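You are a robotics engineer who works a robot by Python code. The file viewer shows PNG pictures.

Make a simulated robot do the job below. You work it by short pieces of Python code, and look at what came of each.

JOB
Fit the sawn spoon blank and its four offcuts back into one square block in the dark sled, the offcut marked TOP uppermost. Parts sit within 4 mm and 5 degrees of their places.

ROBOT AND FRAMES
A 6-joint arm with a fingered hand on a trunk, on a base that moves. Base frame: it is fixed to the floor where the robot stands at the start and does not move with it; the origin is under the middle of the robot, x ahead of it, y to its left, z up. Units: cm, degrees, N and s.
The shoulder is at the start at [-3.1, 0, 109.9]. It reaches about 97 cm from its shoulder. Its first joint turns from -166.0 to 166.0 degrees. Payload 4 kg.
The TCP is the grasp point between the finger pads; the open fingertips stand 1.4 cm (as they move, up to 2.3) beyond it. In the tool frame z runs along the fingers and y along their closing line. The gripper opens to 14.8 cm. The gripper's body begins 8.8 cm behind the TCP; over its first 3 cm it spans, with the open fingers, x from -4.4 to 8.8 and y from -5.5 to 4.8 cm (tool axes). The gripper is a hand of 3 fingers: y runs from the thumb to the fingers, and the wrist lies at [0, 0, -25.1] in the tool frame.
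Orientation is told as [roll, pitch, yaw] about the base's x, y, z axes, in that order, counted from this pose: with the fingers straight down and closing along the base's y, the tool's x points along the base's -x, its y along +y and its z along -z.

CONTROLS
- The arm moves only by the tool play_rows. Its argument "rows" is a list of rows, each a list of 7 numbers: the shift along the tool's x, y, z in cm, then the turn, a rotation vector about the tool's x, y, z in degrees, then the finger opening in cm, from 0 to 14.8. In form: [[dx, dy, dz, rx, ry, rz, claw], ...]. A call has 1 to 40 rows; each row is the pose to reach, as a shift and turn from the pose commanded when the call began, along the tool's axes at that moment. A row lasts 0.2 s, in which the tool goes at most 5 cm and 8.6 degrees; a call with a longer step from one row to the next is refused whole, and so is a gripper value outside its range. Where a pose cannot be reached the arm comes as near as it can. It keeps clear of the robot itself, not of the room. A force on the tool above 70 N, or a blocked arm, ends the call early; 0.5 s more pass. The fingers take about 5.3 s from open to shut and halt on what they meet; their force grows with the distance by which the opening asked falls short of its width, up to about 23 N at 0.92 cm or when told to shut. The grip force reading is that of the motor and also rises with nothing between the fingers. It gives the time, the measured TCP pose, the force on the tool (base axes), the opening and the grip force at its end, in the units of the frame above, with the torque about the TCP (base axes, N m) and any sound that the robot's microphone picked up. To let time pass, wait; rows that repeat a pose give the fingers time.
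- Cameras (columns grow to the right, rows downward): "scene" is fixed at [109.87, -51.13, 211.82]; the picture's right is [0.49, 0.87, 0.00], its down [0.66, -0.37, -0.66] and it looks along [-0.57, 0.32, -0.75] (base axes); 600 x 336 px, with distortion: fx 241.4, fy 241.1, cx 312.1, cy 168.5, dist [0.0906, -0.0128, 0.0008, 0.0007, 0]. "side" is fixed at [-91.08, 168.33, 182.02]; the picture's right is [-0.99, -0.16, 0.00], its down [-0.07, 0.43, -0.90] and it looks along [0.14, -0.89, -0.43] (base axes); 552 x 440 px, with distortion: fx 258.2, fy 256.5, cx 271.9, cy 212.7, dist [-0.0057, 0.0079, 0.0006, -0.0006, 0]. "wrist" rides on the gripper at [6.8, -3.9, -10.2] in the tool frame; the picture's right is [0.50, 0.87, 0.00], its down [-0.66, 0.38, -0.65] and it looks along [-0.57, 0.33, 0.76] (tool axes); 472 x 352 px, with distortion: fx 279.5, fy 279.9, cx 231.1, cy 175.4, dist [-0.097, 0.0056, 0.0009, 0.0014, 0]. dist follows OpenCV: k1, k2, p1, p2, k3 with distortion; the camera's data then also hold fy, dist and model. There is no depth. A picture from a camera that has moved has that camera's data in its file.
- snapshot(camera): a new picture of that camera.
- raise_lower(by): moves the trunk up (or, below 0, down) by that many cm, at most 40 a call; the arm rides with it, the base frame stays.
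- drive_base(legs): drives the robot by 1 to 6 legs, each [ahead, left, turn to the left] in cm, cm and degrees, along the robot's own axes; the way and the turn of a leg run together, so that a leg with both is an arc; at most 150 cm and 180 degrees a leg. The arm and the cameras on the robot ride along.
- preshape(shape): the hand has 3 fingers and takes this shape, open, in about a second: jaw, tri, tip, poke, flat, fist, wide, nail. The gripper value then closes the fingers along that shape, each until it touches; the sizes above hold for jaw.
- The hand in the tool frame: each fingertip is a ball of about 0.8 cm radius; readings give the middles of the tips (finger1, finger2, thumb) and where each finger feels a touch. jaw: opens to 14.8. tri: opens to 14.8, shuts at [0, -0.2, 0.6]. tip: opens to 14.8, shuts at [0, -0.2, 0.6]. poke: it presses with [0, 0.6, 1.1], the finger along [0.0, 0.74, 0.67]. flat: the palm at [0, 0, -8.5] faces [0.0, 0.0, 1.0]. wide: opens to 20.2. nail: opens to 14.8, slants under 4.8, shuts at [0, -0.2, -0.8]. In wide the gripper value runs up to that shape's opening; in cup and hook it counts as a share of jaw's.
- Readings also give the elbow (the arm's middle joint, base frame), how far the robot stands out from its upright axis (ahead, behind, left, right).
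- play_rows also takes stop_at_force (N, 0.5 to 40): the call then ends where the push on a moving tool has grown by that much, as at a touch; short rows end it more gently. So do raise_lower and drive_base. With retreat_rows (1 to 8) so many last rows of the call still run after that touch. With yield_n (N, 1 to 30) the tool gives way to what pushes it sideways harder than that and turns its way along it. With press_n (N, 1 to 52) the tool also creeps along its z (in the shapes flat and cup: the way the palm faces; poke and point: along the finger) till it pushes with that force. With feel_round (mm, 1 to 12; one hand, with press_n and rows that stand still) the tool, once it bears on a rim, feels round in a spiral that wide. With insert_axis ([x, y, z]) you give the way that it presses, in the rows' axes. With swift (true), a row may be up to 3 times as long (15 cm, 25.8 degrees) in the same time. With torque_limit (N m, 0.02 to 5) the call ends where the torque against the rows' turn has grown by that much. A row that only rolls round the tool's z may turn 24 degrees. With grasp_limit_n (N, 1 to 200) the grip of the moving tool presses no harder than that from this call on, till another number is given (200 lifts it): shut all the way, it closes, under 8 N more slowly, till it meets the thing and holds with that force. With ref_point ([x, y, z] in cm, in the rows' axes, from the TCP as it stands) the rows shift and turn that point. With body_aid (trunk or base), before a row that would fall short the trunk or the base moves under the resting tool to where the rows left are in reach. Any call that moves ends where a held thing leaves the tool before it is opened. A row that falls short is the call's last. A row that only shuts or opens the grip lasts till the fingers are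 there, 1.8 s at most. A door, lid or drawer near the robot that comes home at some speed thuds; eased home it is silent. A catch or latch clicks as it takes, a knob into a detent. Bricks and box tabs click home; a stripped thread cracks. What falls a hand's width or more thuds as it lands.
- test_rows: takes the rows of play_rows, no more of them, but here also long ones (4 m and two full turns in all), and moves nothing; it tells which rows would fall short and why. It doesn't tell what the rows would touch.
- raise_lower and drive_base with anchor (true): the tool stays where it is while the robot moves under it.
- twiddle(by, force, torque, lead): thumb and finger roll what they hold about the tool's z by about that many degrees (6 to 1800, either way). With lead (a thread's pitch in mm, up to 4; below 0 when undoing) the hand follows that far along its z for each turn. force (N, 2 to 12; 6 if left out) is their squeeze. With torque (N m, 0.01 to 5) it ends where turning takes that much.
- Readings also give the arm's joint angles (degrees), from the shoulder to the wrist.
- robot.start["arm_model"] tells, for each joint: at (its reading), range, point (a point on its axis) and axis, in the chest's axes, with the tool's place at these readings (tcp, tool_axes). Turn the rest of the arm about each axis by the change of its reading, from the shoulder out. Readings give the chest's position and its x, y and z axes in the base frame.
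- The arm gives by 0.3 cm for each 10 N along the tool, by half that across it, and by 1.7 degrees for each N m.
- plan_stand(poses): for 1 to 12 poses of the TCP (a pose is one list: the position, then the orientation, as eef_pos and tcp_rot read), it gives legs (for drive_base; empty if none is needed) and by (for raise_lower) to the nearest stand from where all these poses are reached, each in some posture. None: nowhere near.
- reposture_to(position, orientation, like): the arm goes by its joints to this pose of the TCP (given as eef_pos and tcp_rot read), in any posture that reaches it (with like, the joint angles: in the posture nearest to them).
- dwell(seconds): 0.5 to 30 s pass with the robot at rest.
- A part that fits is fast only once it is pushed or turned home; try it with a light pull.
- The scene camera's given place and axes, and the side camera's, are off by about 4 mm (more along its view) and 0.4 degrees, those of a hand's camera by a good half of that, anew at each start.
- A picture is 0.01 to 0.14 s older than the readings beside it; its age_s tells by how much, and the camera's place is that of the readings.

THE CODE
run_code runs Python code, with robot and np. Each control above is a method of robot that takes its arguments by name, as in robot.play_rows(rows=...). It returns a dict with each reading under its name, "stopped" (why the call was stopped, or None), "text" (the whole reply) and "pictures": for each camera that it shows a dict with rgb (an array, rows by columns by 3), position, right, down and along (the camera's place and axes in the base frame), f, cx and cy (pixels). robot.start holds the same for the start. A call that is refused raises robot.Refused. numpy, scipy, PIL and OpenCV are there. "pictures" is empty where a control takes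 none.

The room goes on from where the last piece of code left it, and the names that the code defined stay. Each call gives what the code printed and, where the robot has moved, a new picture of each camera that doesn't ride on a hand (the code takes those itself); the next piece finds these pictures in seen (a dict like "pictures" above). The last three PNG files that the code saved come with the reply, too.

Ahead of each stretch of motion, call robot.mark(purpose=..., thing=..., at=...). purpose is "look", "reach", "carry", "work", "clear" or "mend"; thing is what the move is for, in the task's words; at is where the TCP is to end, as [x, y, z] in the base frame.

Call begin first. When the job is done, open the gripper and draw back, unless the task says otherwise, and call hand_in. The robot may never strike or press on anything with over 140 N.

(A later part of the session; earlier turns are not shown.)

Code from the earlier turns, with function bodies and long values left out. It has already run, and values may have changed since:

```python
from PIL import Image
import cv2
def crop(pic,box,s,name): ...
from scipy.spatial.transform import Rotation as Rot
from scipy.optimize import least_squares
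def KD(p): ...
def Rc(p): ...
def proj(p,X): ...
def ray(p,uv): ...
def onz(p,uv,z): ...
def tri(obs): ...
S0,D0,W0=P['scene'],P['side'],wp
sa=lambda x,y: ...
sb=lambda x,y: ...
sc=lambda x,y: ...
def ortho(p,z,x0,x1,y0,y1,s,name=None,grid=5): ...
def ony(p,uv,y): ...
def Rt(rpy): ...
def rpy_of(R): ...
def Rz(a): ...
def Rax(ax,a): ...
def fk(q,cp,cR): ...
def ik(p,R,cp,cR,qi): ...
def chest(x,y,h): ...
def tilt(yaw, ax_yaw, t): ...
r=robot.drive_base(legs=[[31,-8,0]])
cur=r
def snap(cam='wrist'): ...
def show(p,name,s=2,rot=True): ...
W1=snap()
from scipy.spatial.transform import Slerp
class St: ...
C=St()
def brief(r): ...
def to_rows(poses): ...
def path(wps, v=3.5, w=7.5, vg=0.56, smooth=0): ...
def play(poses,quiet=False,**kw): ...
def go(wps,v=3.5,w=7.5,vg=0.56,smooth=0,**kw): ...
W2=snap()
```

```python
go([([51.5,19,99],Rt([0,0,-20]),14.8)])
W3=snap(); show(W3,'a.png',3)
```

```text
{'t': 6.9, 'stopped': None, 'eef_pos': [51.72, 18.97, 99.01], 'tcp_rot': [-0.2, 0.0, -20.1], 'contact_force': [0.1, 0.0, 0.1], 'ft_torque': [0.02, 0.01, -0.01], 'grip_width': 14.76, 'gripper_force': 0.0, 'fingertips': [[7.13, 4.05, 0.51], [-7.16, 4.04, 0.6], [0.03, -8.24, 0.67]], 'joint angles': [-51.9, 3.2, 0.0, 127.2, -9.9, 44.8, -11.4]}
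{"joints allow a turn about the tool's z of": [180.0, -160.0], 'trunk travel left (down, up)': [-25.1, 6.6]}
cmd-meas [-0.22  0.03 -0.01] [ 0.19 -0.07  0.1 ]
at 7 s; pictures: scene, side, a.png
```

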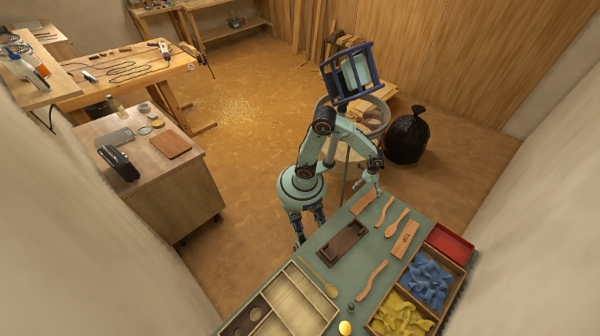

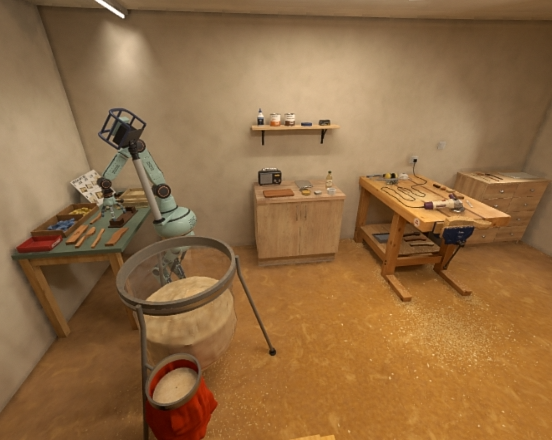

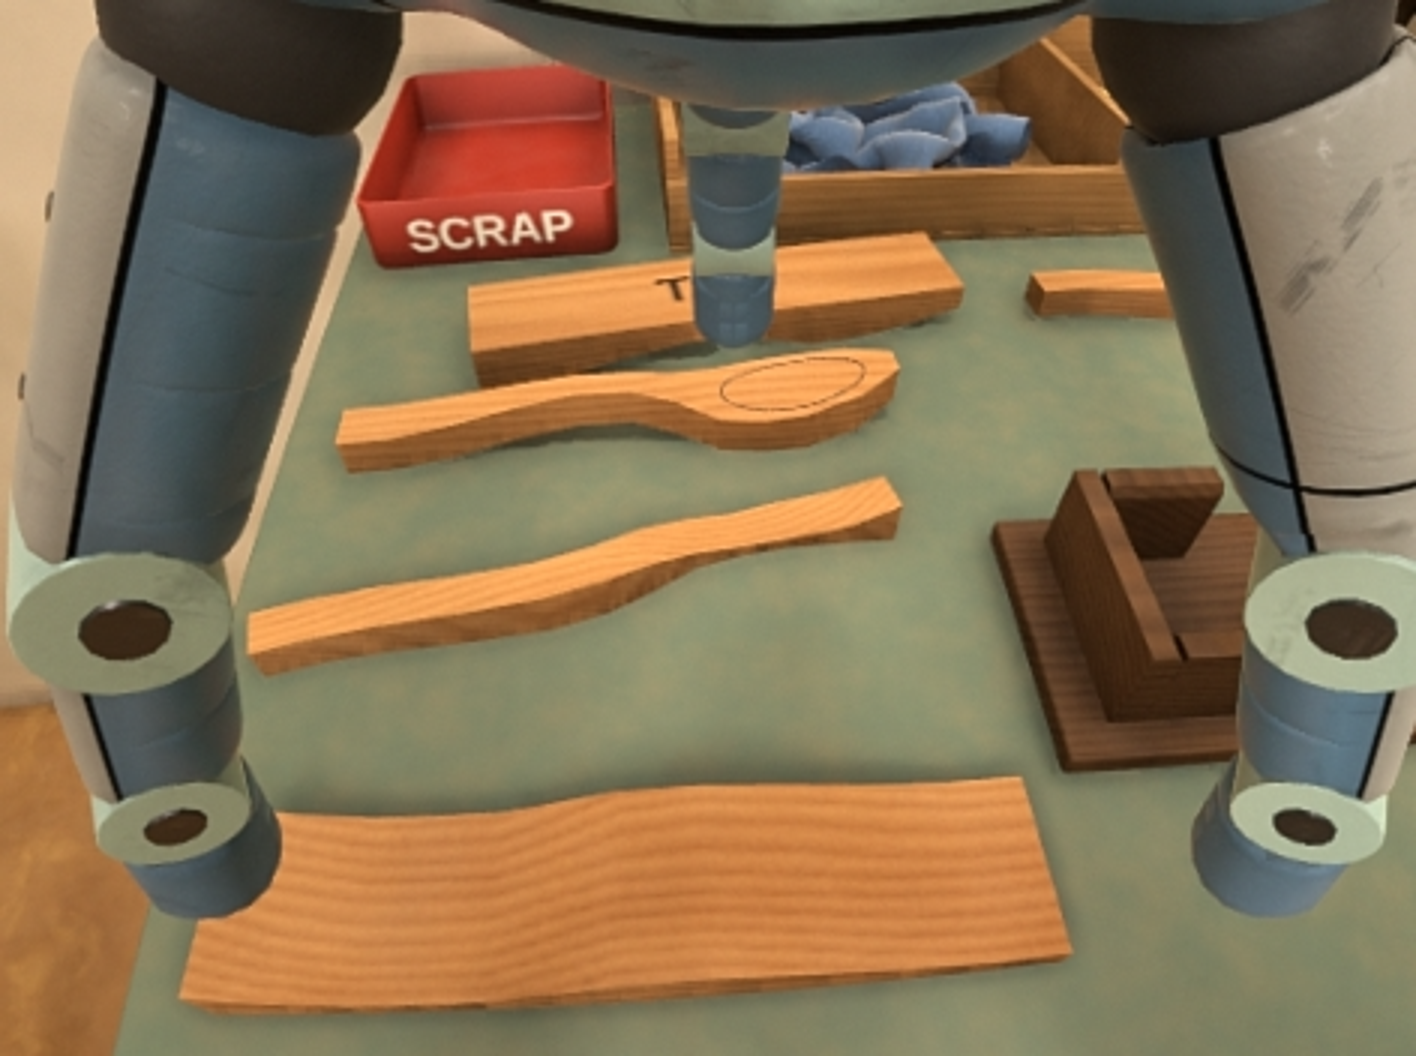

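```python
def U(X,Y): return (471-((X+.5)/3-.5),351-((Y+.5)/3-.5))
def Uinv(uv):
    uv=np.asarray(uv); return np.stack([(471-uv[...,0]+.5)*3-.5,(351-uv[...,1]+.5)*3-.5],-1)
def zoom(p,box,k,name,gam=1.0,lines=(),step=20,col=(0,255,255)):
    # box in the rotated x3 picture's coordinates
    x0,y0,x1,y1=box
    X,Y=np.meshgrid(x0+np.arange(int((x1-x0)*k))/k,y0+np.arange(int((y1-y0)*k))/k)
    u,v=U(X,Y)
    im=cv2.remap(np.asarray(p['rgb']).astype(np.float32),u.astype(np.float32),v.astype(np.float32),cv2.INTER_CUBIC)
    im=np.ascontiguousarray((255*np.clip(im/255,0,1)**gam).astype(np.uint8))
    for x in range(int(np.ceil(x0/step)*step),x1,step):
        c=int((x-x0)*k); cv2.line(im,(c,0),(c,6),(255,255,255)); cv2.putText(im,str(x),(c-12,18),0,0.36,(255,255,255),1)
    for y in range(int(np.ceil(y0/step)*step),y1,step):
        c=int((y-y0)*k); cv2.line(im,(0,c),(6,c),(255,255,255)); cv2.putText(im,str(y),(8,c+4),0,0.36,(255,255,255),1)
    for L in lines:
        q=(Uinv(proj(p,np.array(L)))-[x0,y0])*k
        cv2.polylines(im,[np.round(np.clip(q,-1e4,1e4)*16).astype(np.int32)],False,col,1,cv2.LINE_AA,4)
    Image.fromarray(im).save(name)
zoom(W2,(280,510,520,780),4,'a.png',0.6)
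zoom(W2,(820,520,1060,800),4,'b.png',0.6)
zoom(W1,(385,500,630,760),4,'c.png',0.6)
```

```text
at 7 s; pictures: a.png, b.png, c.png
```

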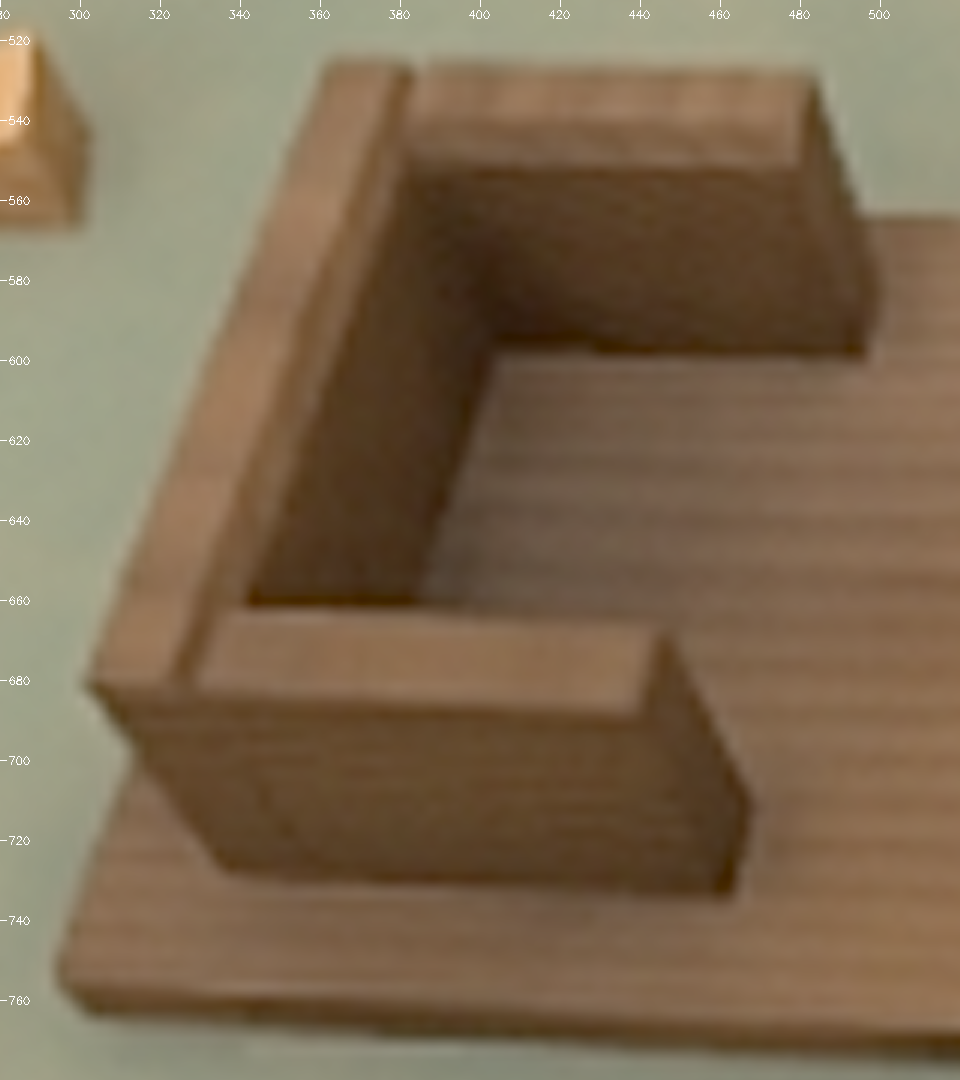

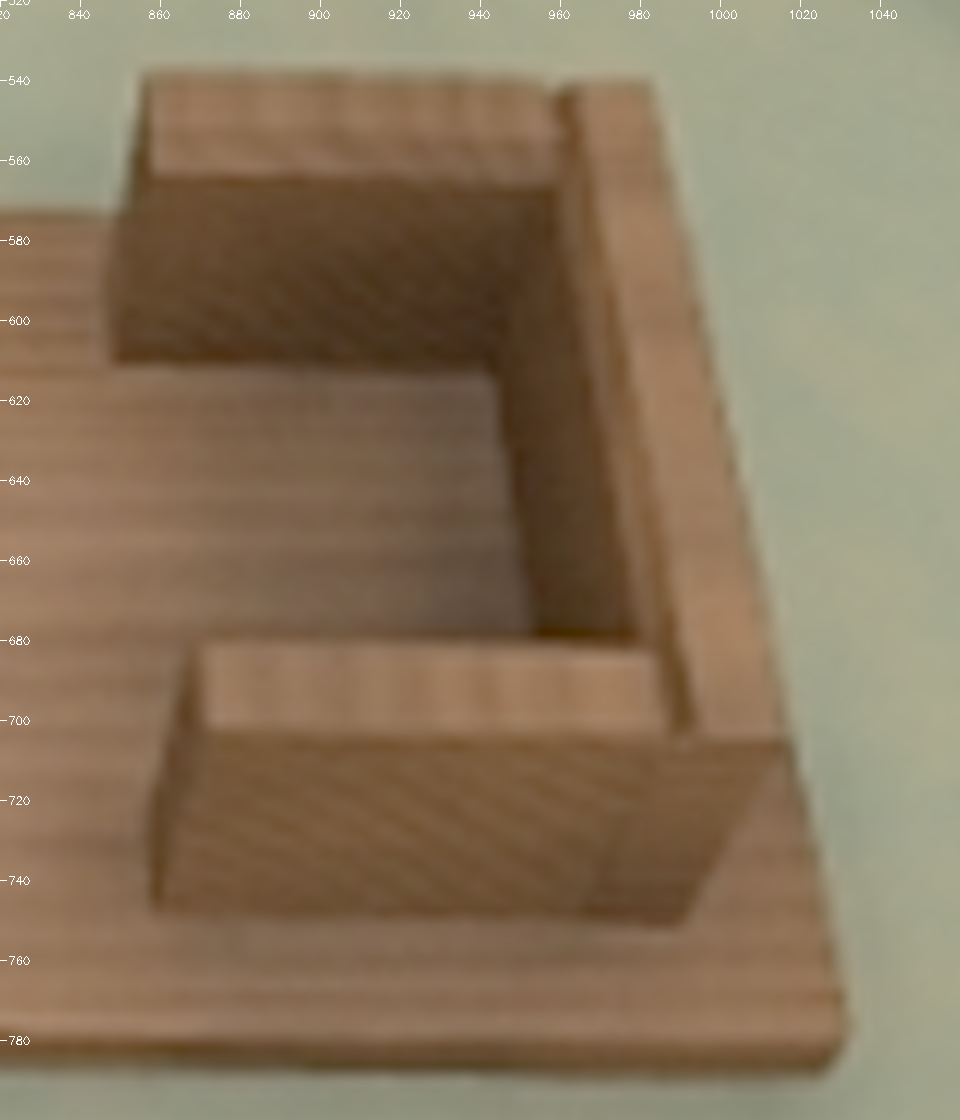

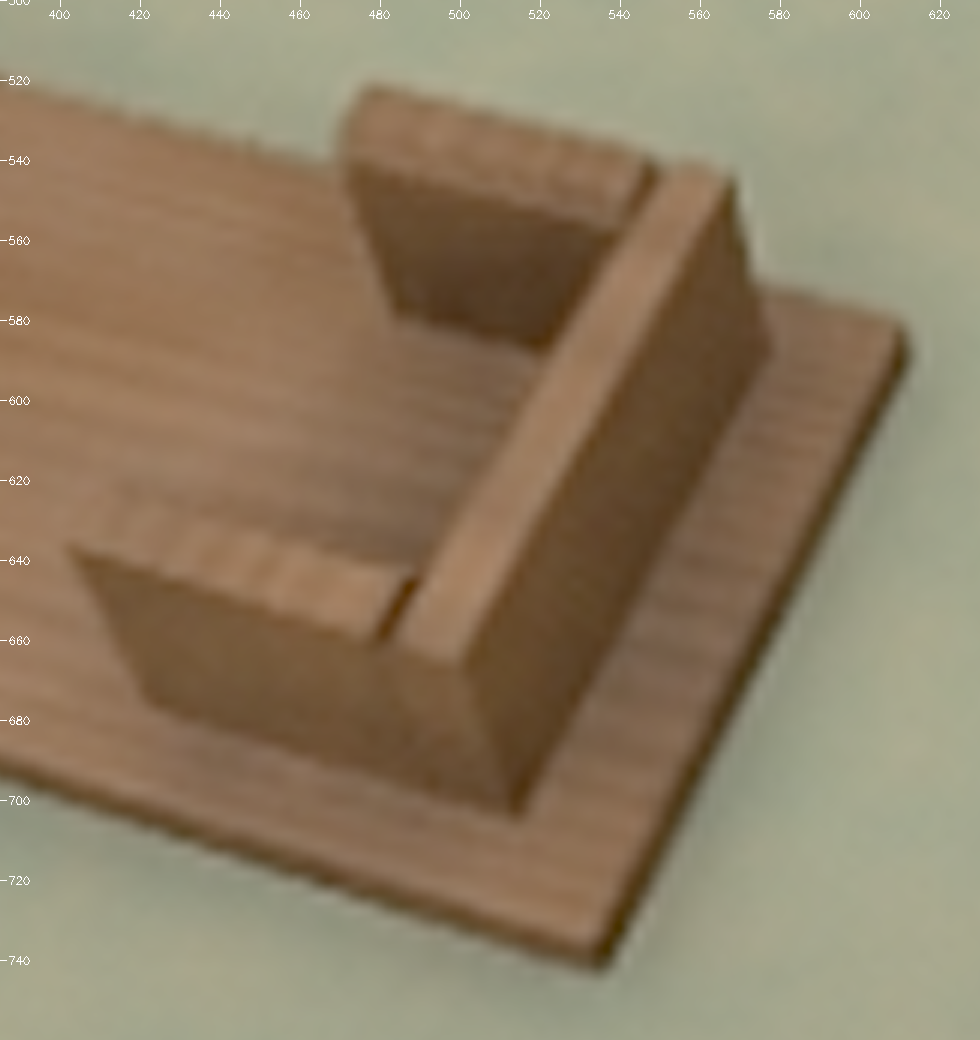

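```python
zoom(W3,(975,450,1260,790),3,'a.png',0.6)
zoom(W0,(480,230,640,380),6,'b.png',0.6,step=10)
zoom(W0,(785,285,940,460),6,'c.png',0.6,step=10)
```

```text
at 7 s; pictures: a.png, b.png, c.png
```

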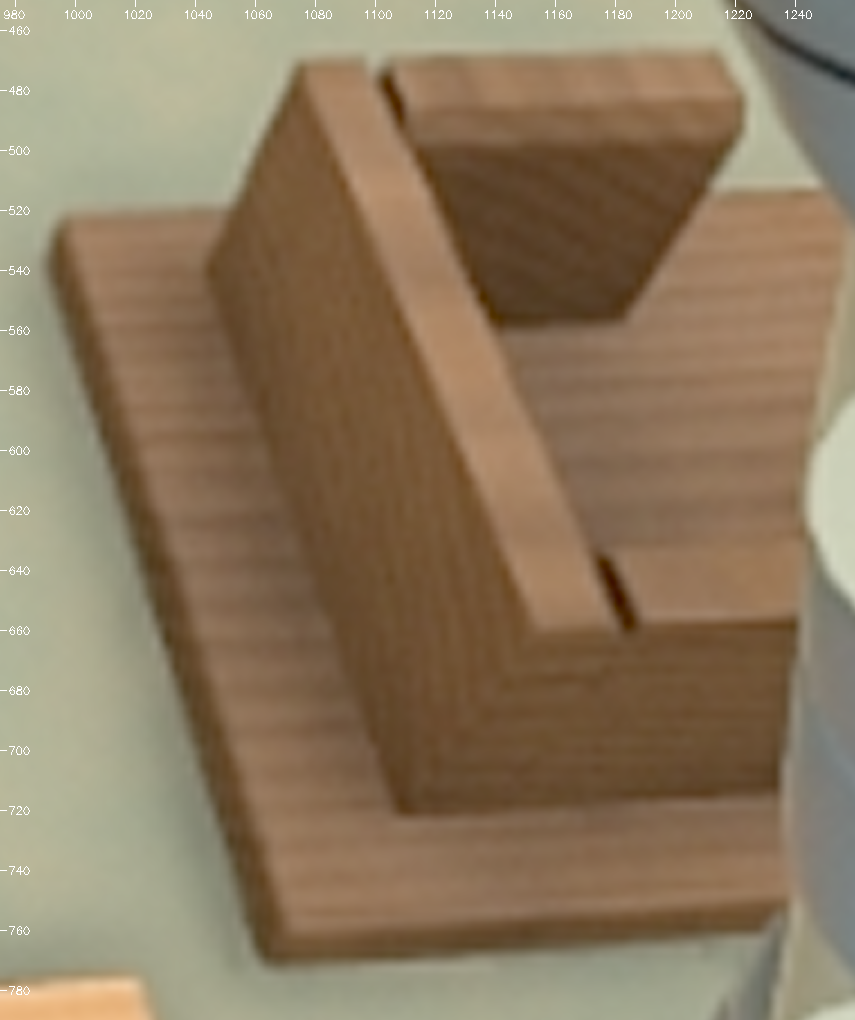

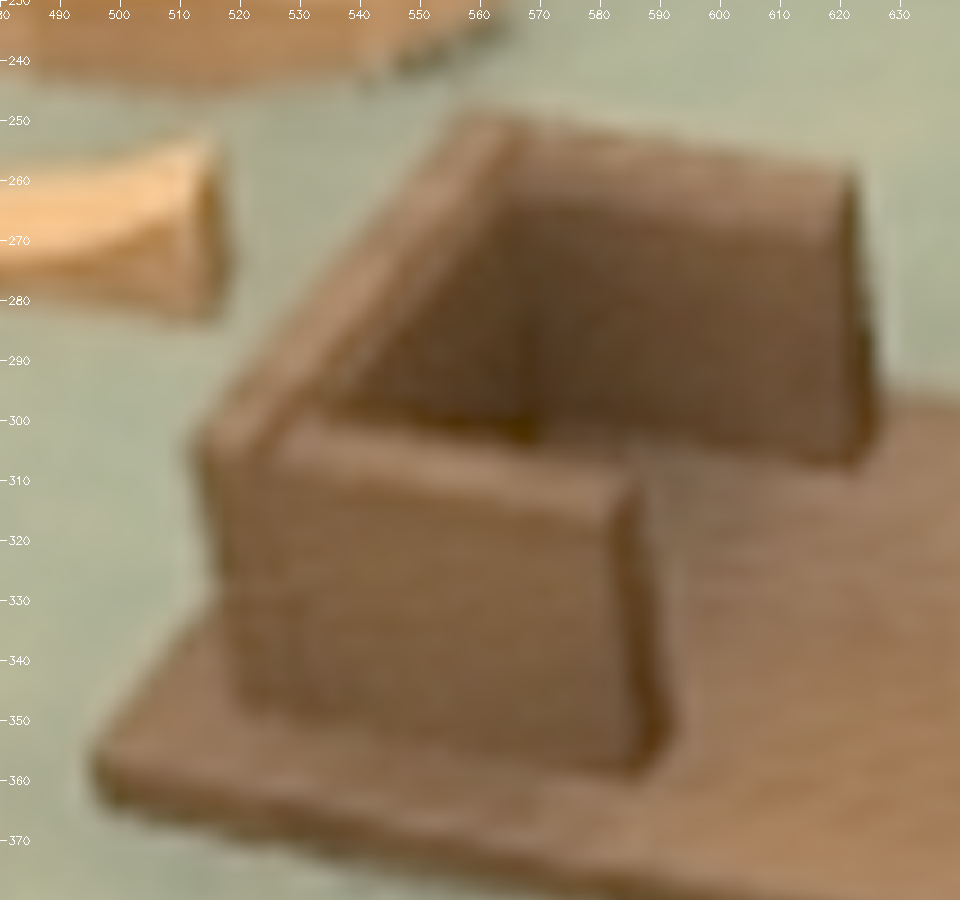

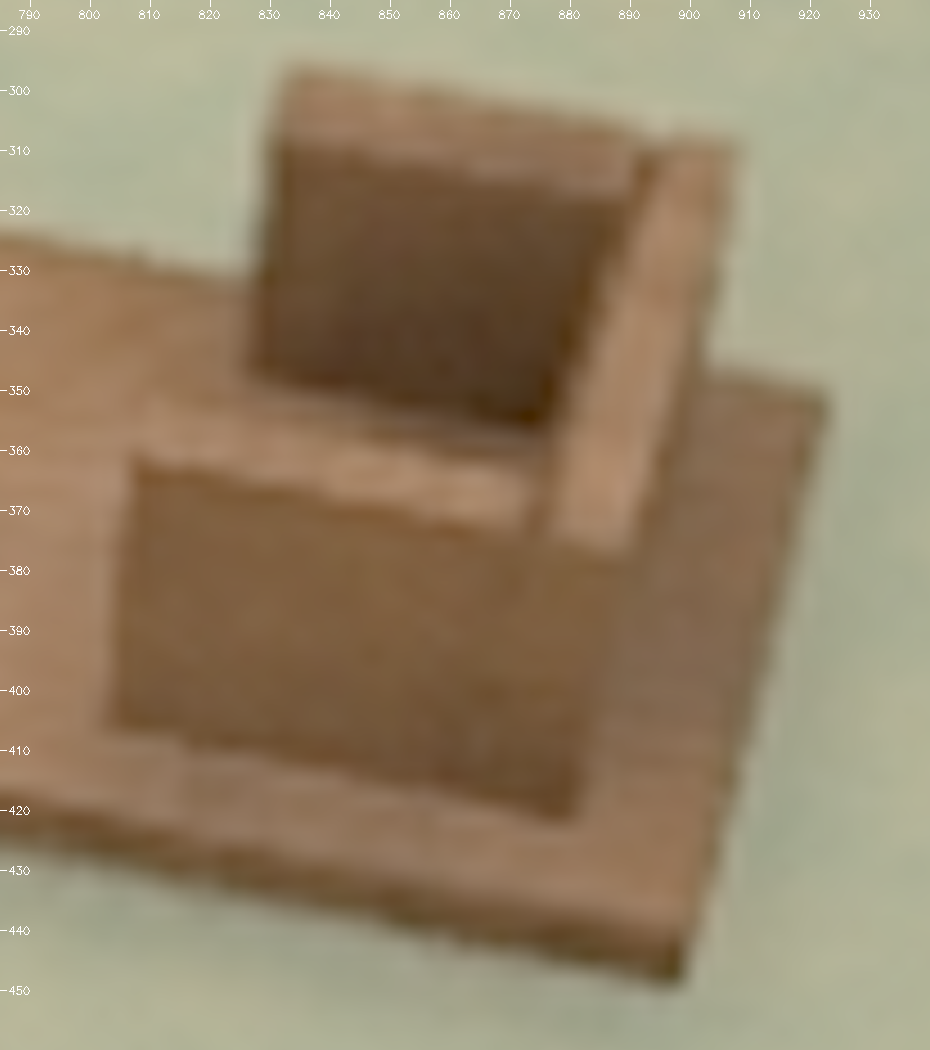

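```python
def corr(p,e):
    q=dict(p); R=Rc(p); q['position']=np.array(p['position'])+R.T@np.array(e[:3])
    R2=Rot.from_rotvec(np.radians(e[3:6])).as_matrix()@R
    q['right'],q['down'],q['along']=R2; return q
VW={'W0':W0,'W1':W1,'W2':W2,'W3':W3}
sobs=[('W2','o,p,H',362,525),('W2','-o,p,H',301,680.75),('W2','-o,p,0',336.5,728.25),('W2','-o,c,H',440,688.5),('W2','-o,c,0',463.25,734.25),('W2','-a,c,0',468.25,710),('W2','a,c,0',497,599.5),('W2','a,b,0',404.25,597.5),('W2','o,c,H',483.75,527.5),('W2','a,c,H-hc',480,552),('W2','-A,B,0',292.5,755),
('W2','o,-c,H',856.5,537.5),('W2','a,-c,H-hc',857.5,564.25),('W2','a,-c,0',848.25,610.75),('W2','a,-b,0',944,613),('W2','o,-p,H',982.5,540),('W2','-o,-p,H',1017.5,705.5),('W2','-o,-p,0',991,751.25),('W2','-o,-c,0',859,748),('W2','-o,-c,H',871.5,702.5),('W2','-A,-B,0',1033.25,780.5),
('W1','o,-c,H',477,521.25),('W1','a,-c,0',484.25,579),('W1','o,-p,H',568.25,542.5),('W1','o,-p,0',578,587.5),('W1','-o,-p,H',501,666.5),('W1','-o,-p,0',514.75,705),('W1','-o,-c,H',401.5,636.75),('W1','-o,-c,0',422,675.75),('W1','A,-B,0',612,580.5),('W1','-A,-B,0',535,738),
('W3','o,p,H',1075,470.3),('W3','o,p,0',1043.7,539.3),('W3','-o,p,H',1153.7,660),('W3','-o,p,0',1108.3,721.7),('W3','o,c,H',1215,466.7),('W3','a,c,0',1183.7,556.7),('W3','a,c,H-hc',1221,496.7),('W3','A,B,0',996.7,521.3),('W3','-A,B,0',1070.7,762.3),('W3','-A,B,-hb',1062.3,772.7),('W3','A,B,-hb',990.3,535),
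('W0','o,p,H',557.5,247.5),('W0','-o,p,H',511.7,304.2),('W0','-o,c,0',586.7,360.5),('W0','-o,c,H',582,317.5),('W0','a,c,0',622.5,308.3),('W0','o,c,H',622.5,258),('W0','o,-c,H',833,295.3),('W0','a,-c,0',826.3,348),('W0','o,-p,H',908,308.3),('W0','-o,-p,H',890.3,377.5),('W0','-o,-p,0',881.3,422.7),('W0','-o,-c,H',807.3,361.7),('W0','-o,-c,0',802.7,405.7)]
sn='cx cy yaw zf hb a b o p H c A B hc'.split()
def spt(x,expr):
    d=dict(zip(sn,x)); return np.array([d['cx'],d['cy'],d['zf']])+Rz(d['yaw'])@np.array(eval(expr,{},d),float)
def res(x,use0=True):
    e=x[14:20]; out=[]
    cams={k:corr(corr(p,e),x[20+6*i:26+6*i]) for i,(k,p) in enumerate(VW.items())}
    for k,ex,X,Y in sobs: out+=list((proj(cams[k],spt(x,ex))-U(X,Y))/0.35)
    out+=list(e[:3]/0.25)+list(e[3:]/0.25)
    for i,k in enumerate(VW): out+=list(x[20+6*i:23+6*i]/(0.3 if k=='W0' else 0.04))+list(x[23+6*i:26+6*i]/(0.2 if k=='W0' else 0.06))
    return np.array(out)
x0=np.r_[66.8,-6.8,12,82,1,3,13.2,4.2,14.4,4,8.7,5.5,16,0.5,np.zeros(30)]
s=least_squares(res,x0); sd=np.sqrt(np.diag(np.linalg.inv(s.jac.T@s.jac)))
print({k:(round(v,2),round(d,2)) for k,v,d in zip(sn,s.x,sd)}); print(np.round(s.x[14:].reshape(-1,6),2)); print('rms',np.sqrt(np.mean(s.fun[:2*len(sobs)]**2))*.35)
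SL=s.x[:14].copy(); EW=s.x[14:20].copy()
zoom(W3,(160,740,660,1040),2,'a.png',0.9)
zoom(W3,(620,740,1120,1040),2,'b.png',0.9)
zoom(W3,(230,210,990,700),2,'c.png',0.9)
```

```text
{'cx': (np.float64(66.71), np.float64(0.21)), 'cy': (np.float64(-6.27), np.float64(0.22)), 'yaw': (np.float64(12.21), np.float64(0.12)), 'zf': (np.float64(82.97), np.float64(0.27)), 'hb': (np.float64(1.06), np.float64(0.06)), 'a': (np.float64(3.05), np.float64(0.02)), 'b': (np.float64(13.23), np.float64(0.05)), 'o': (np.float64(4.17), np.float64(0.01)), 'p': (np.float64(14.33), np.float64(0.03)), 'H': (np.float64(4.13), np.float64(0.03)), 'c': (np.float64(8.57), np.float64(0.02)), 'A': (np.float64(5.47), np.float64(0.02)), 'B': (np.float64(16.02), np.float64(0.03)), 'hc': (np.float64(0.46), np.float64(0.04))}
[[ 0.18  0.07  0.05 -0.13 -0.1   0.01]
 [ 0.13  0.09 -0.28 -0.06 -0.   -0.11]
 [ 0.01 -0.02 -0.01 -0.03 -0.01  0.  ]
 [-0.01  0.03  0.03  0.03  0.02  0.02]
 [ 0.   -0.01 -0.01 -0.   -0.01 -0.02]]
rms 0.29962821127558786
at 7 s; pictures: a.png, b.png, c.png
```

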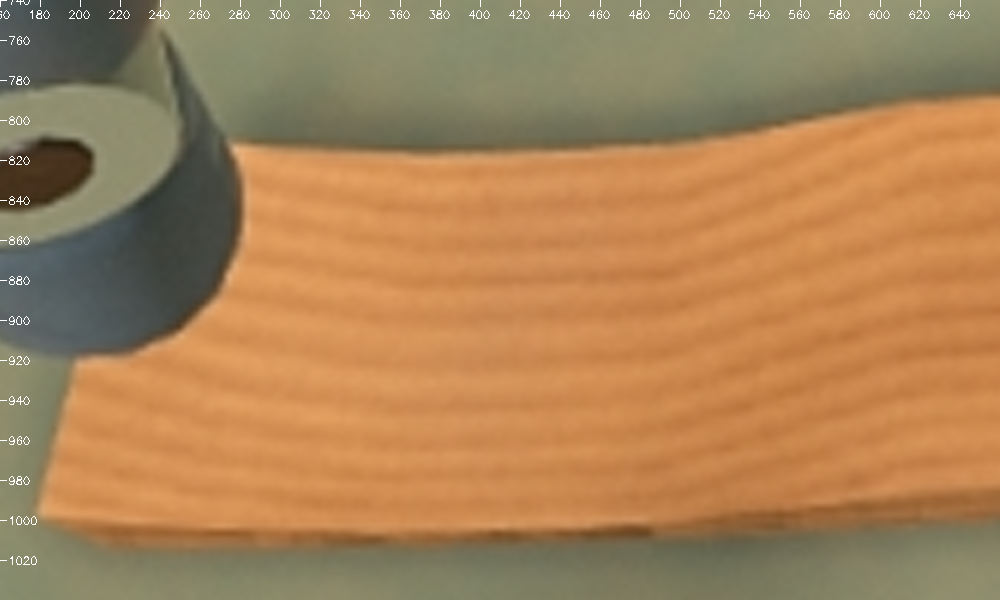

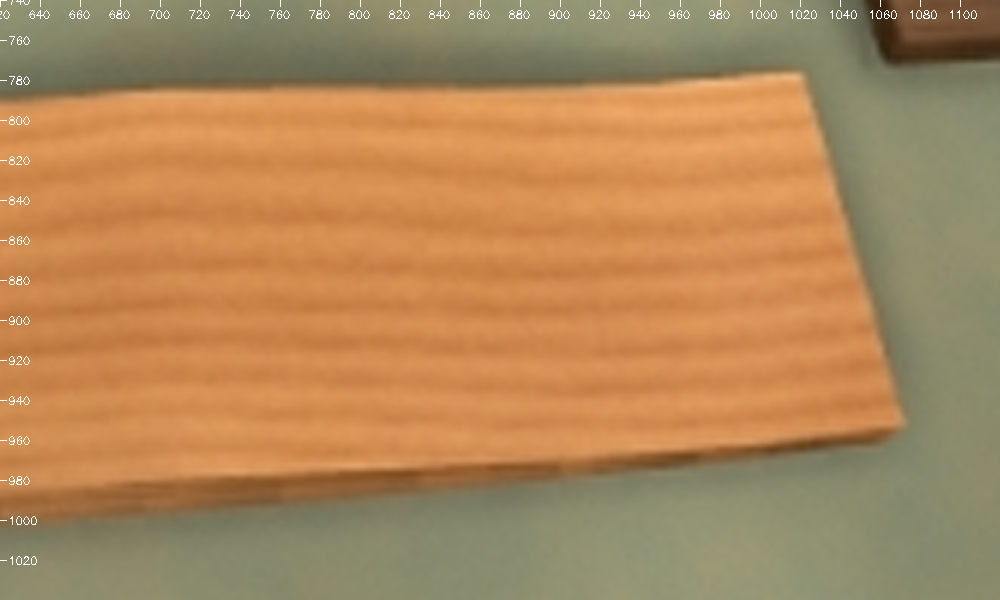

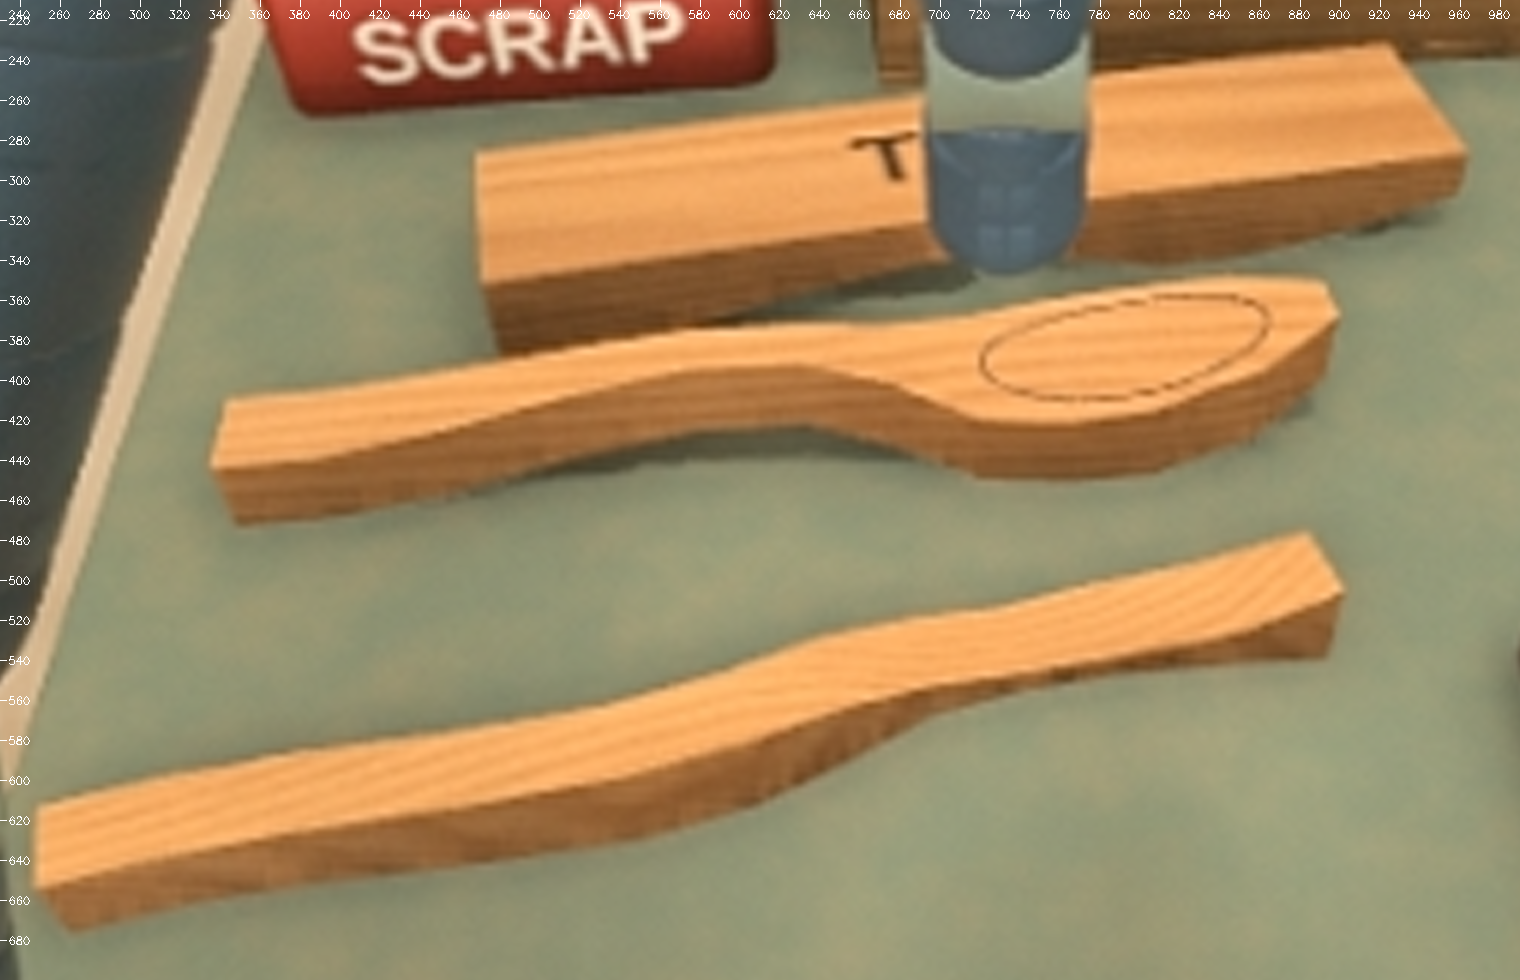

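```python
from scipy.interpolate import CubicSpline
ZT=81.95
c_=lambda L:[(230+x/2,210+y/2) for x,y in L]
a_=lambda L:[(160+x/2,740+y/2) for x,y in L]
b_=lambda L:[(620+x/2,740+y/2) for x,y in L]
NK=10; kn=np.linspace(-1,1,NK); tt=np.linspace(-1,1,53)
class Shape:
    def __init__(s,x):
        s.x=np.array(x); s.L,s.W,s.H=x[:3]; s.k=0.05
        s.zb=CubicSpline(kn,x[3:3+NK],bc_type='natural'); s.th=CubicSpline(kn,x[3+NK:3+2*NK],bc_type='natural'); s.w=CubicSpline(kn,x[3+2*NK:3+3*NK],bc_type='natural')
    def edge(s,part,iu,iz,t=tt):
        t=np.atleast_1d(np.array(t,float)); o=np.ones_like(t); zb=s.zb(t); zt=zb+s.th(t); w=s.w(t); h=s.W/2*o
        us,zs={'bot':((-h,h),(0*o,zb)),'top':((-h,h),(zt,s.H*o)),'sp':((-w,w),(zb,zt)),'A':((-h,-w-s.k),(zb,zt)),'B':((w+s.k,h),(zb,zt))}[part]
        return np.stack([us[iu],t*s.L/2,zs[iz]],1)
    def allpts(s,part): return np.concatenate([s.edge(part,i,j) for i in(0,1) for j in (0,1)])
    def lines(s,part,T):
        E=[s.edge(part,i,j) for i,j in((0,0),(0,1),(1,1),(1,0))]
        L=E+[np.array([e[k] for e in E+E[:1]]) for k in (0,-1)]
        return [l@T[1].T+T[0] for l in L]
def rest(sh,part,x,y,yaw,pitch):
    R=Rz(yaw)@Rax([1,0,0],pitch)@(Rax([0,1,0],-90) if part in 'AB' else np.eye(3))
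    Q=sh.allpts(part)@R.T
    l=Q[sh.allpts(part)[:,1]>0,2].min(); r=Q[sh.allpts(part)[:,1]<-3,2].min()
    return (np.array([x,y,ZT-Q[:,2].min()]),R),(min(l,Q[sh.allpts(part)[:,1]>-3,2].min())-r)
def dcurve(q,pl):
    a=pl[:-1];d=pl[1:]-a
    t=np.clip(((q[:,None]-a)*d).sum(-1)/(d*d).sum(-1),0,1)
    e=q[:,None]-(a+t[...,None]*d); n=np.linalg.norm(e,axis=-1); i=n.argmin(1); k=np.arange(len(q))
    return (e[k,i,0]*d[i,1]-e[k,i,1]*d[i,0])/np.linalg.norm(d[i],axis=1)
# (view, part, iu, iz, points, first is handle corner, last is bowl corner)
eobs=[('W3','A',0,1,c_([(75,932),(200,902),(340,881),(500,861),(640,839),(760,803),(860,755),(930,714),(1050,684),(1150,668),(1250,660),(1328,657)]),1,1),
('W3','A',1,1,c_([(33,888),(160,858),(300,833),(470,806),(620,777),(760,738),(860,704),(930,688),(1050,669),(1130,655),(1240,633),(1344,590)]),1,1),
('W3','A',1,0,c_([(37,806),(170,776),(300,751),(450,732),(600,706),(720,672),(820,637),(900,620),(1000,607),(1100,582),(1200,560),(1310,531)]),1,1),
('W3','sp',0,1,c_([(210,468),(320,459),(420,437),(540,404),(680,370),(800,365),(895,385),(975,418),(1060,423),(1150,413),(1250,373),(1339,317)]),1,1),
('W3','sp',1,1,c_([(226,401),(330,390),(450,370),(580,346),(690,328),(780,324),(880,323),(970,316),(1100,291),(1200,277),(1270,276),(1326,282)]),1,1),
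('W3','sp',0,0,c_([(237,526),(350,516),(470,490),(600,452),(700,430),(810,425),(900,447),(978,477),(1070,480),(1155,471),(1250,435),(1324,378)]),1,1),
('W3','top',1,1,c_([(474,153),(1388,44)]),1,1),('W3','top',0,1,c_([(481,284),(1467,152)]),1,1),
('W3','top',0,0,c_([(700,320),(800,293),(920,262),(1080,258),(1170,263),(1250,254),(1350,226),(1459,194)]),0,1),
('W3','bot',0,1,a_([(38,517),(150,524),(300,531),(450,530),(640,524),(800,507),(950,490)])+b_([(200,479),(400,466),(600,457),(780,443),(905,426)]),1,1),
('W3','bot',1,1,a_([(240,143),(400,151),(550,150),(690,141),(800,116),(900,100)])+b_([(160,89),(350,87),(550,88),(680,82),(803,73)]),0,1),
('W3','bot',0,0,a_([(110,549),(400,544),(650,535),(900,524)])+b_([(300,503),(600,473),(885,440)]),1,1)]
CAM={k:corr(corr(p,EW),s.x[20+6*i:26+6*i]) for i,(k,p) in enumerate(VW.items())}
zoom(W2,(520,290,990,410),3,'a.png',0.9)
zoom(W1,(380,300,750,430),4,'b.png',0.9)
zoom(W0,(280,140,680,430),4,'c.png',0.9)
```

```text
at 7 s; pictures: a.png, b.png, c.png
```

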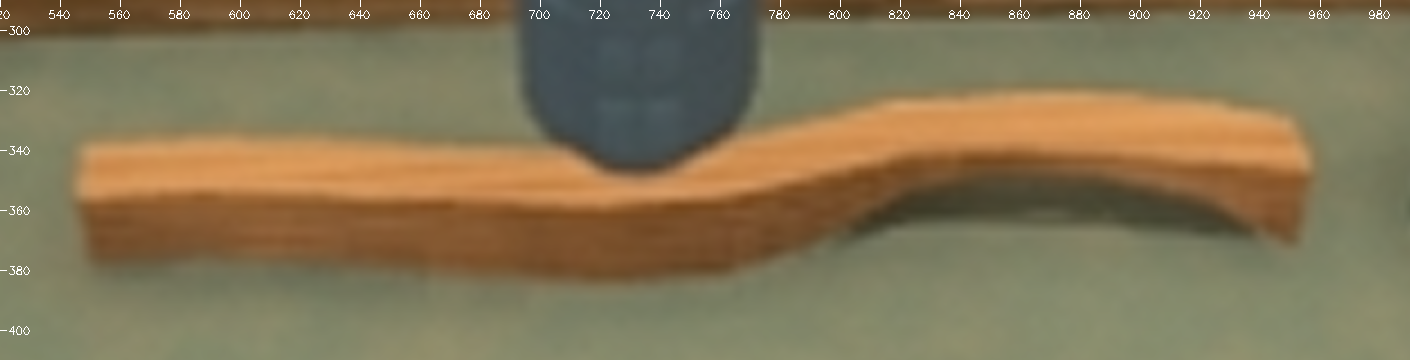

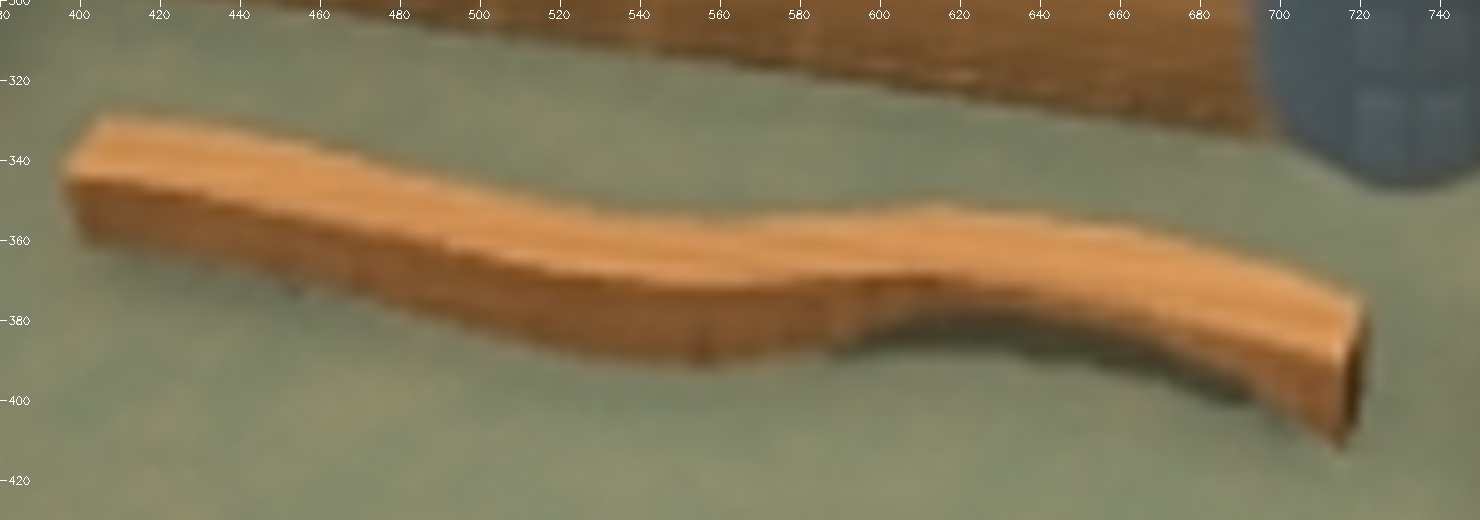

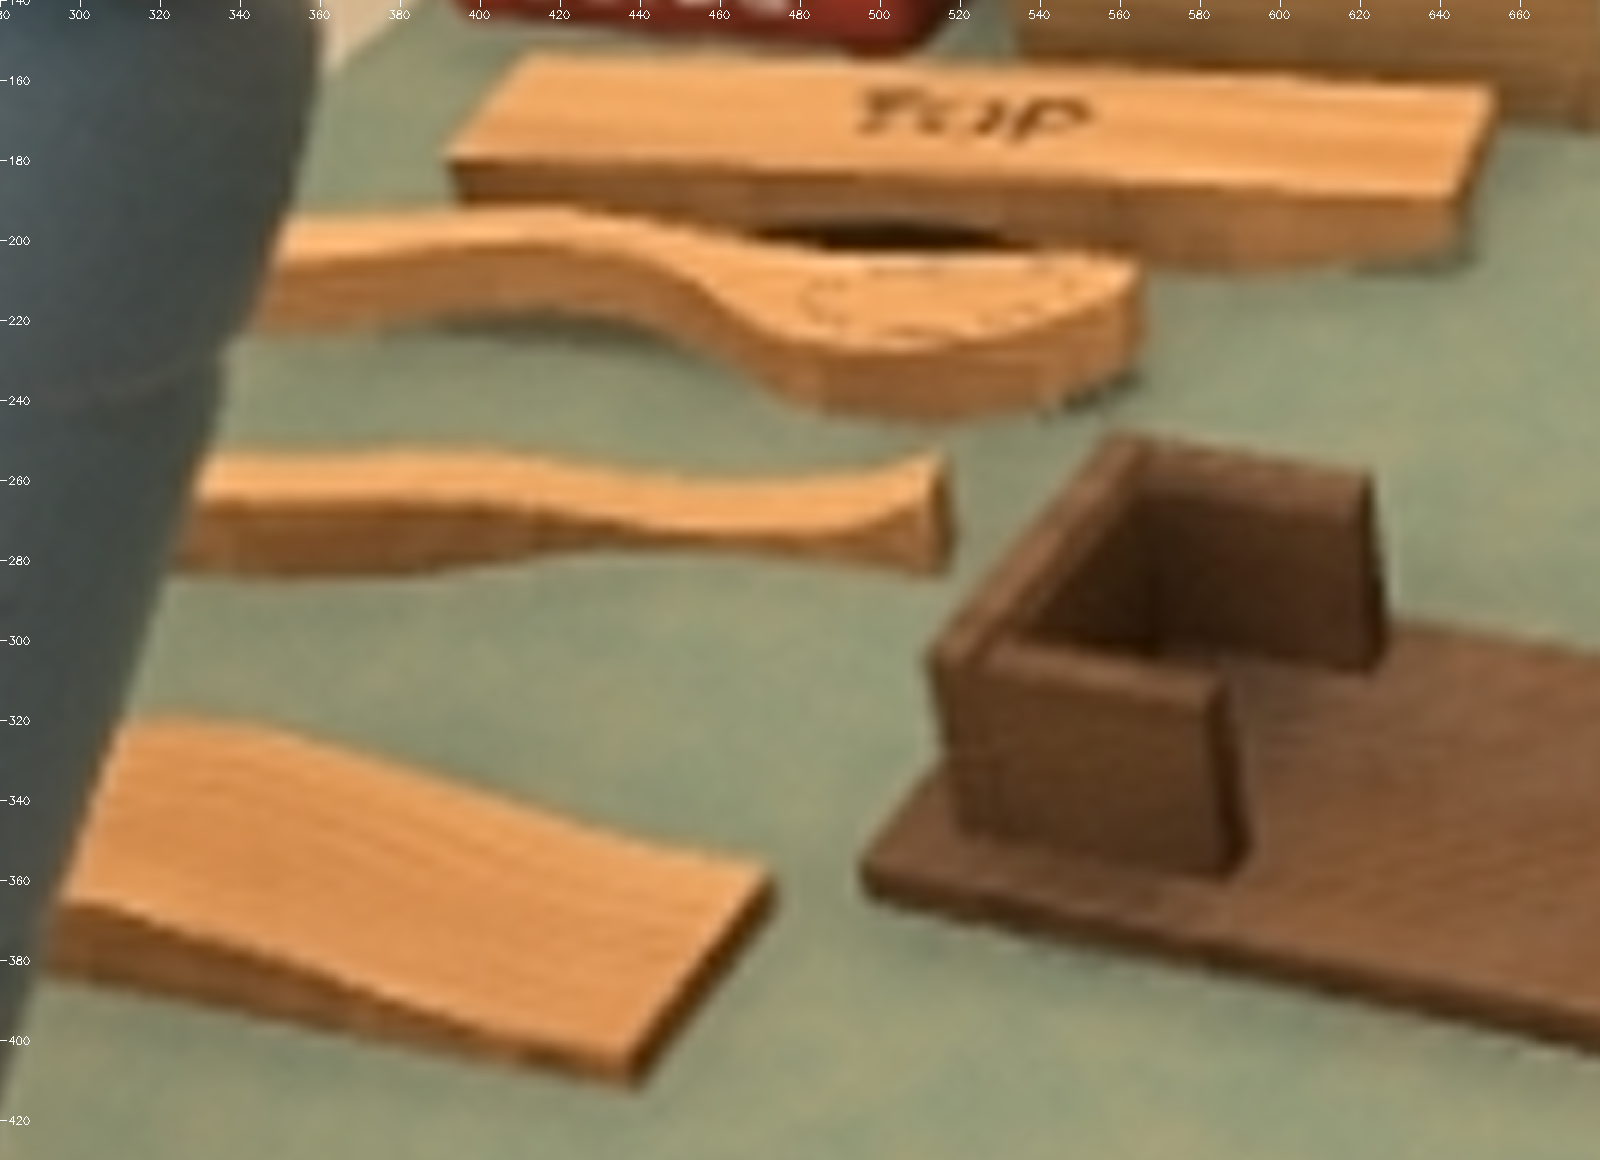

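```python
z_=lambda x0,y0,k,L:[(x0+x/k,y0+y/k) for x,y in L]
eobs+=[('W2','B',1,0,z_(520,290,3,[(82,144),(230,137),(400,143),(530,147),(780,125),(890,99),(1060,89),(1200,100),(1296,119)]),1,1),
('W2','B',1,1,z_(520,290,3,[(75,200),(230,194),(420,200),(590,208),(730,196),(900,157),(1060,151),(1200,162),(1312,173)]),1,1),
('W2','B',0,1,z_(520,290,3,[(90,262),(230,258),(420,268),(600,281),(730,272),(830,232),(920,190),(1040,171),(1160,190),(1230,218),(1299,246)]),1,1),
('W1','B',1,0,z_(380,300,4,[(104,117),(240,127),(420,172),(600,210),(740,220),(940,205),(1140,230),(1280,268),(1366,302)]),1,1),
('W1','B',1,1,z_(380,300,4,[(62,175),(220,195),(400,230),(560,274),(720,286),(930,273),(1100,296),(1220,332),(1342,364)]),1,1),
('W1','B',0,1,z_(380,300,4,[(84,240),(240,262),(400,308),(560,355),(720,368),(830,350),(1000,312),(1160,350),(1260,400),(1342,452)]),1,1),
('W0','top',1,1,z_(280,140,4,[(524,54),(1496,88)]),1,1),('W0','top',0,1,z_(280,140,4,[(442,158),(1456,198)]),1,1),
('W0','top',0,0,z_(280,140,4,[(770,230),(880,221),(1000,237),(1240,270),(1350,262),(1452,250)]),0,1),
('W0','sp',0,1,z_(280,140,4,[(290,266),(420,252),(560,242),(690,276),(790,335),(900,351),(1030,330),(1136,282)]),0,1),
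('W0','sp',0,0,z_(280,140,4,[(270,338),(400,320),(540,312),(680,340),(790,404),(920,424),(1030,403)]),0,0),
('W0','sp',1,1,z_(280,140,4,[(300,217),(420,209),(540,205),(680,224),(820,250),(1000,252)]),0,0),
('W0','A',0,1,z_(280,140,4,[(190,572),(300,577),(440,570),(580,552),(720,552),(850,566),(940,577)]),0,1),
('W0','A',1,1,z_(280,140,4,[(210,503),(340,503),(480,503),(600,518),(720,532),(840,527),(930,497)]),0,1),
('W0','A',1,0,z_(280,140,4,[(220,455),(340,455),(480,451),(600,465),(720,478),(850,474),(942,451)]),0,1),
('W0','bot',0,1,z_(280,140,4,[(70,902),(200,932),(340,978),(480,1028),(622,1062)]),0,1),
('W0','bot',1,1,z_(280,140,4,[(140,720),(260,724),(420,775),(600,830),(770,868)]),0,1),
('W0','bot',0,0,z_(280,140,4,[(60,980),(340,1036),(630,1090)]),0,1)]
parts=['bot','A','sp','top','B']
NS=3+3*NK
def poses_of(x):
    sh=Shape(x[:NS]); T={};bal={}
    for i,pn in enumerate(parts):
        a=x[NS+4*i:NS+4*i+4]
        T[pn],bal[pn]=rest(sh,pn,*a)
    return sh,T,bal
def res2(x):
    sh,T,bal=poses_of(x); out=[]
    for vw,pn,iu,iz,pl,f,l in eobs:
        q=np.array([U(*a) for a in pl]); E=proj(CAM[vw],sh.edge(pn,iu,iz)@T[pn][1].T+T[pn][0])
        sg=0.6 if vw=='W0' else 0.35
        out+=list(dcurve(q,E)/sg)
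        if f: out+=list((q[0]-E[-1])/sg)
        if l: out+=list((q[-1]-E[0])/sg)
    out+=[x[NS+3]/0.01,x[NS+7]/0.01,bal['sp']/0.02,bal['top']/0.02,bal['B']/0.05]
    out+=list(np.diff(x[3+NK:3+2*NK])/0.03)
    return np.array(out)
x0=np.r_[26,5.7,5.2,[.8,.6,.7,1.2,2,2.4,2.2,1.9,1.6,1.5],[2]*NK,[1,2.1,2.4,1.9,1,.8,.8,.9,1.1,1.1],51.3,21,13,0, 66,27,25,0, 72,27,16,0, 82,24,22,0, 93,-5,17,0]
s2=least_squares(res2,x0,loss='soft_l1',max_nfev=40)
SH,TP,bal=poses_of(s2.x)
np.set_printoptions(suppress=True,precision=2,linewidth=160)
print(s2.x[:3]);print(kn*SH.L/2);print(s2.x[3:NS].reshape(3,-1));print(s2.x[NS:].reshape(-1,4));print(np.sqrt(np.mean(s2.fun**2)))
LN=sum([SH.lines(p,TP[p]) for p in parts],[])
zoom(CAM['W3'],(150,200,1200,1040),1.5,'a.png',lines=LN,step=100)
zoom(CAM['W2'],(200,260,1000,600),2,'b.png',lines=LN,step=100)
```

```text
[25.73  5.67  5.03]
[-12.87 -10.01  -7.15  -4.29  -1.43   1.43   4.29   7.15  10.01  12.87]
[[1.59 0.99 0.77 0.89 1.75 2.14 1.9  1.48 1.19 1.26]
 [1.98 1.99 1.89 1.87 1.85 1.85 1.86 1.87 1.85 1.84]
 [0.7  1.93 2.24 1.75 0.85 0.76 0.83 1.03 1.16 1.12]]
[[51.23 21.87 13.93  0.  ]
 [65.12 27.72 26.67  0.  ]
 [72.17 27.54 17.38 -1.47]
 [81.46 24.78 22.05 -0.87]
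 [91.91 -4.57 17.27 -0.2 ]]
2.3740226784667424
at 7 s; pictures: a.png, b.png
```

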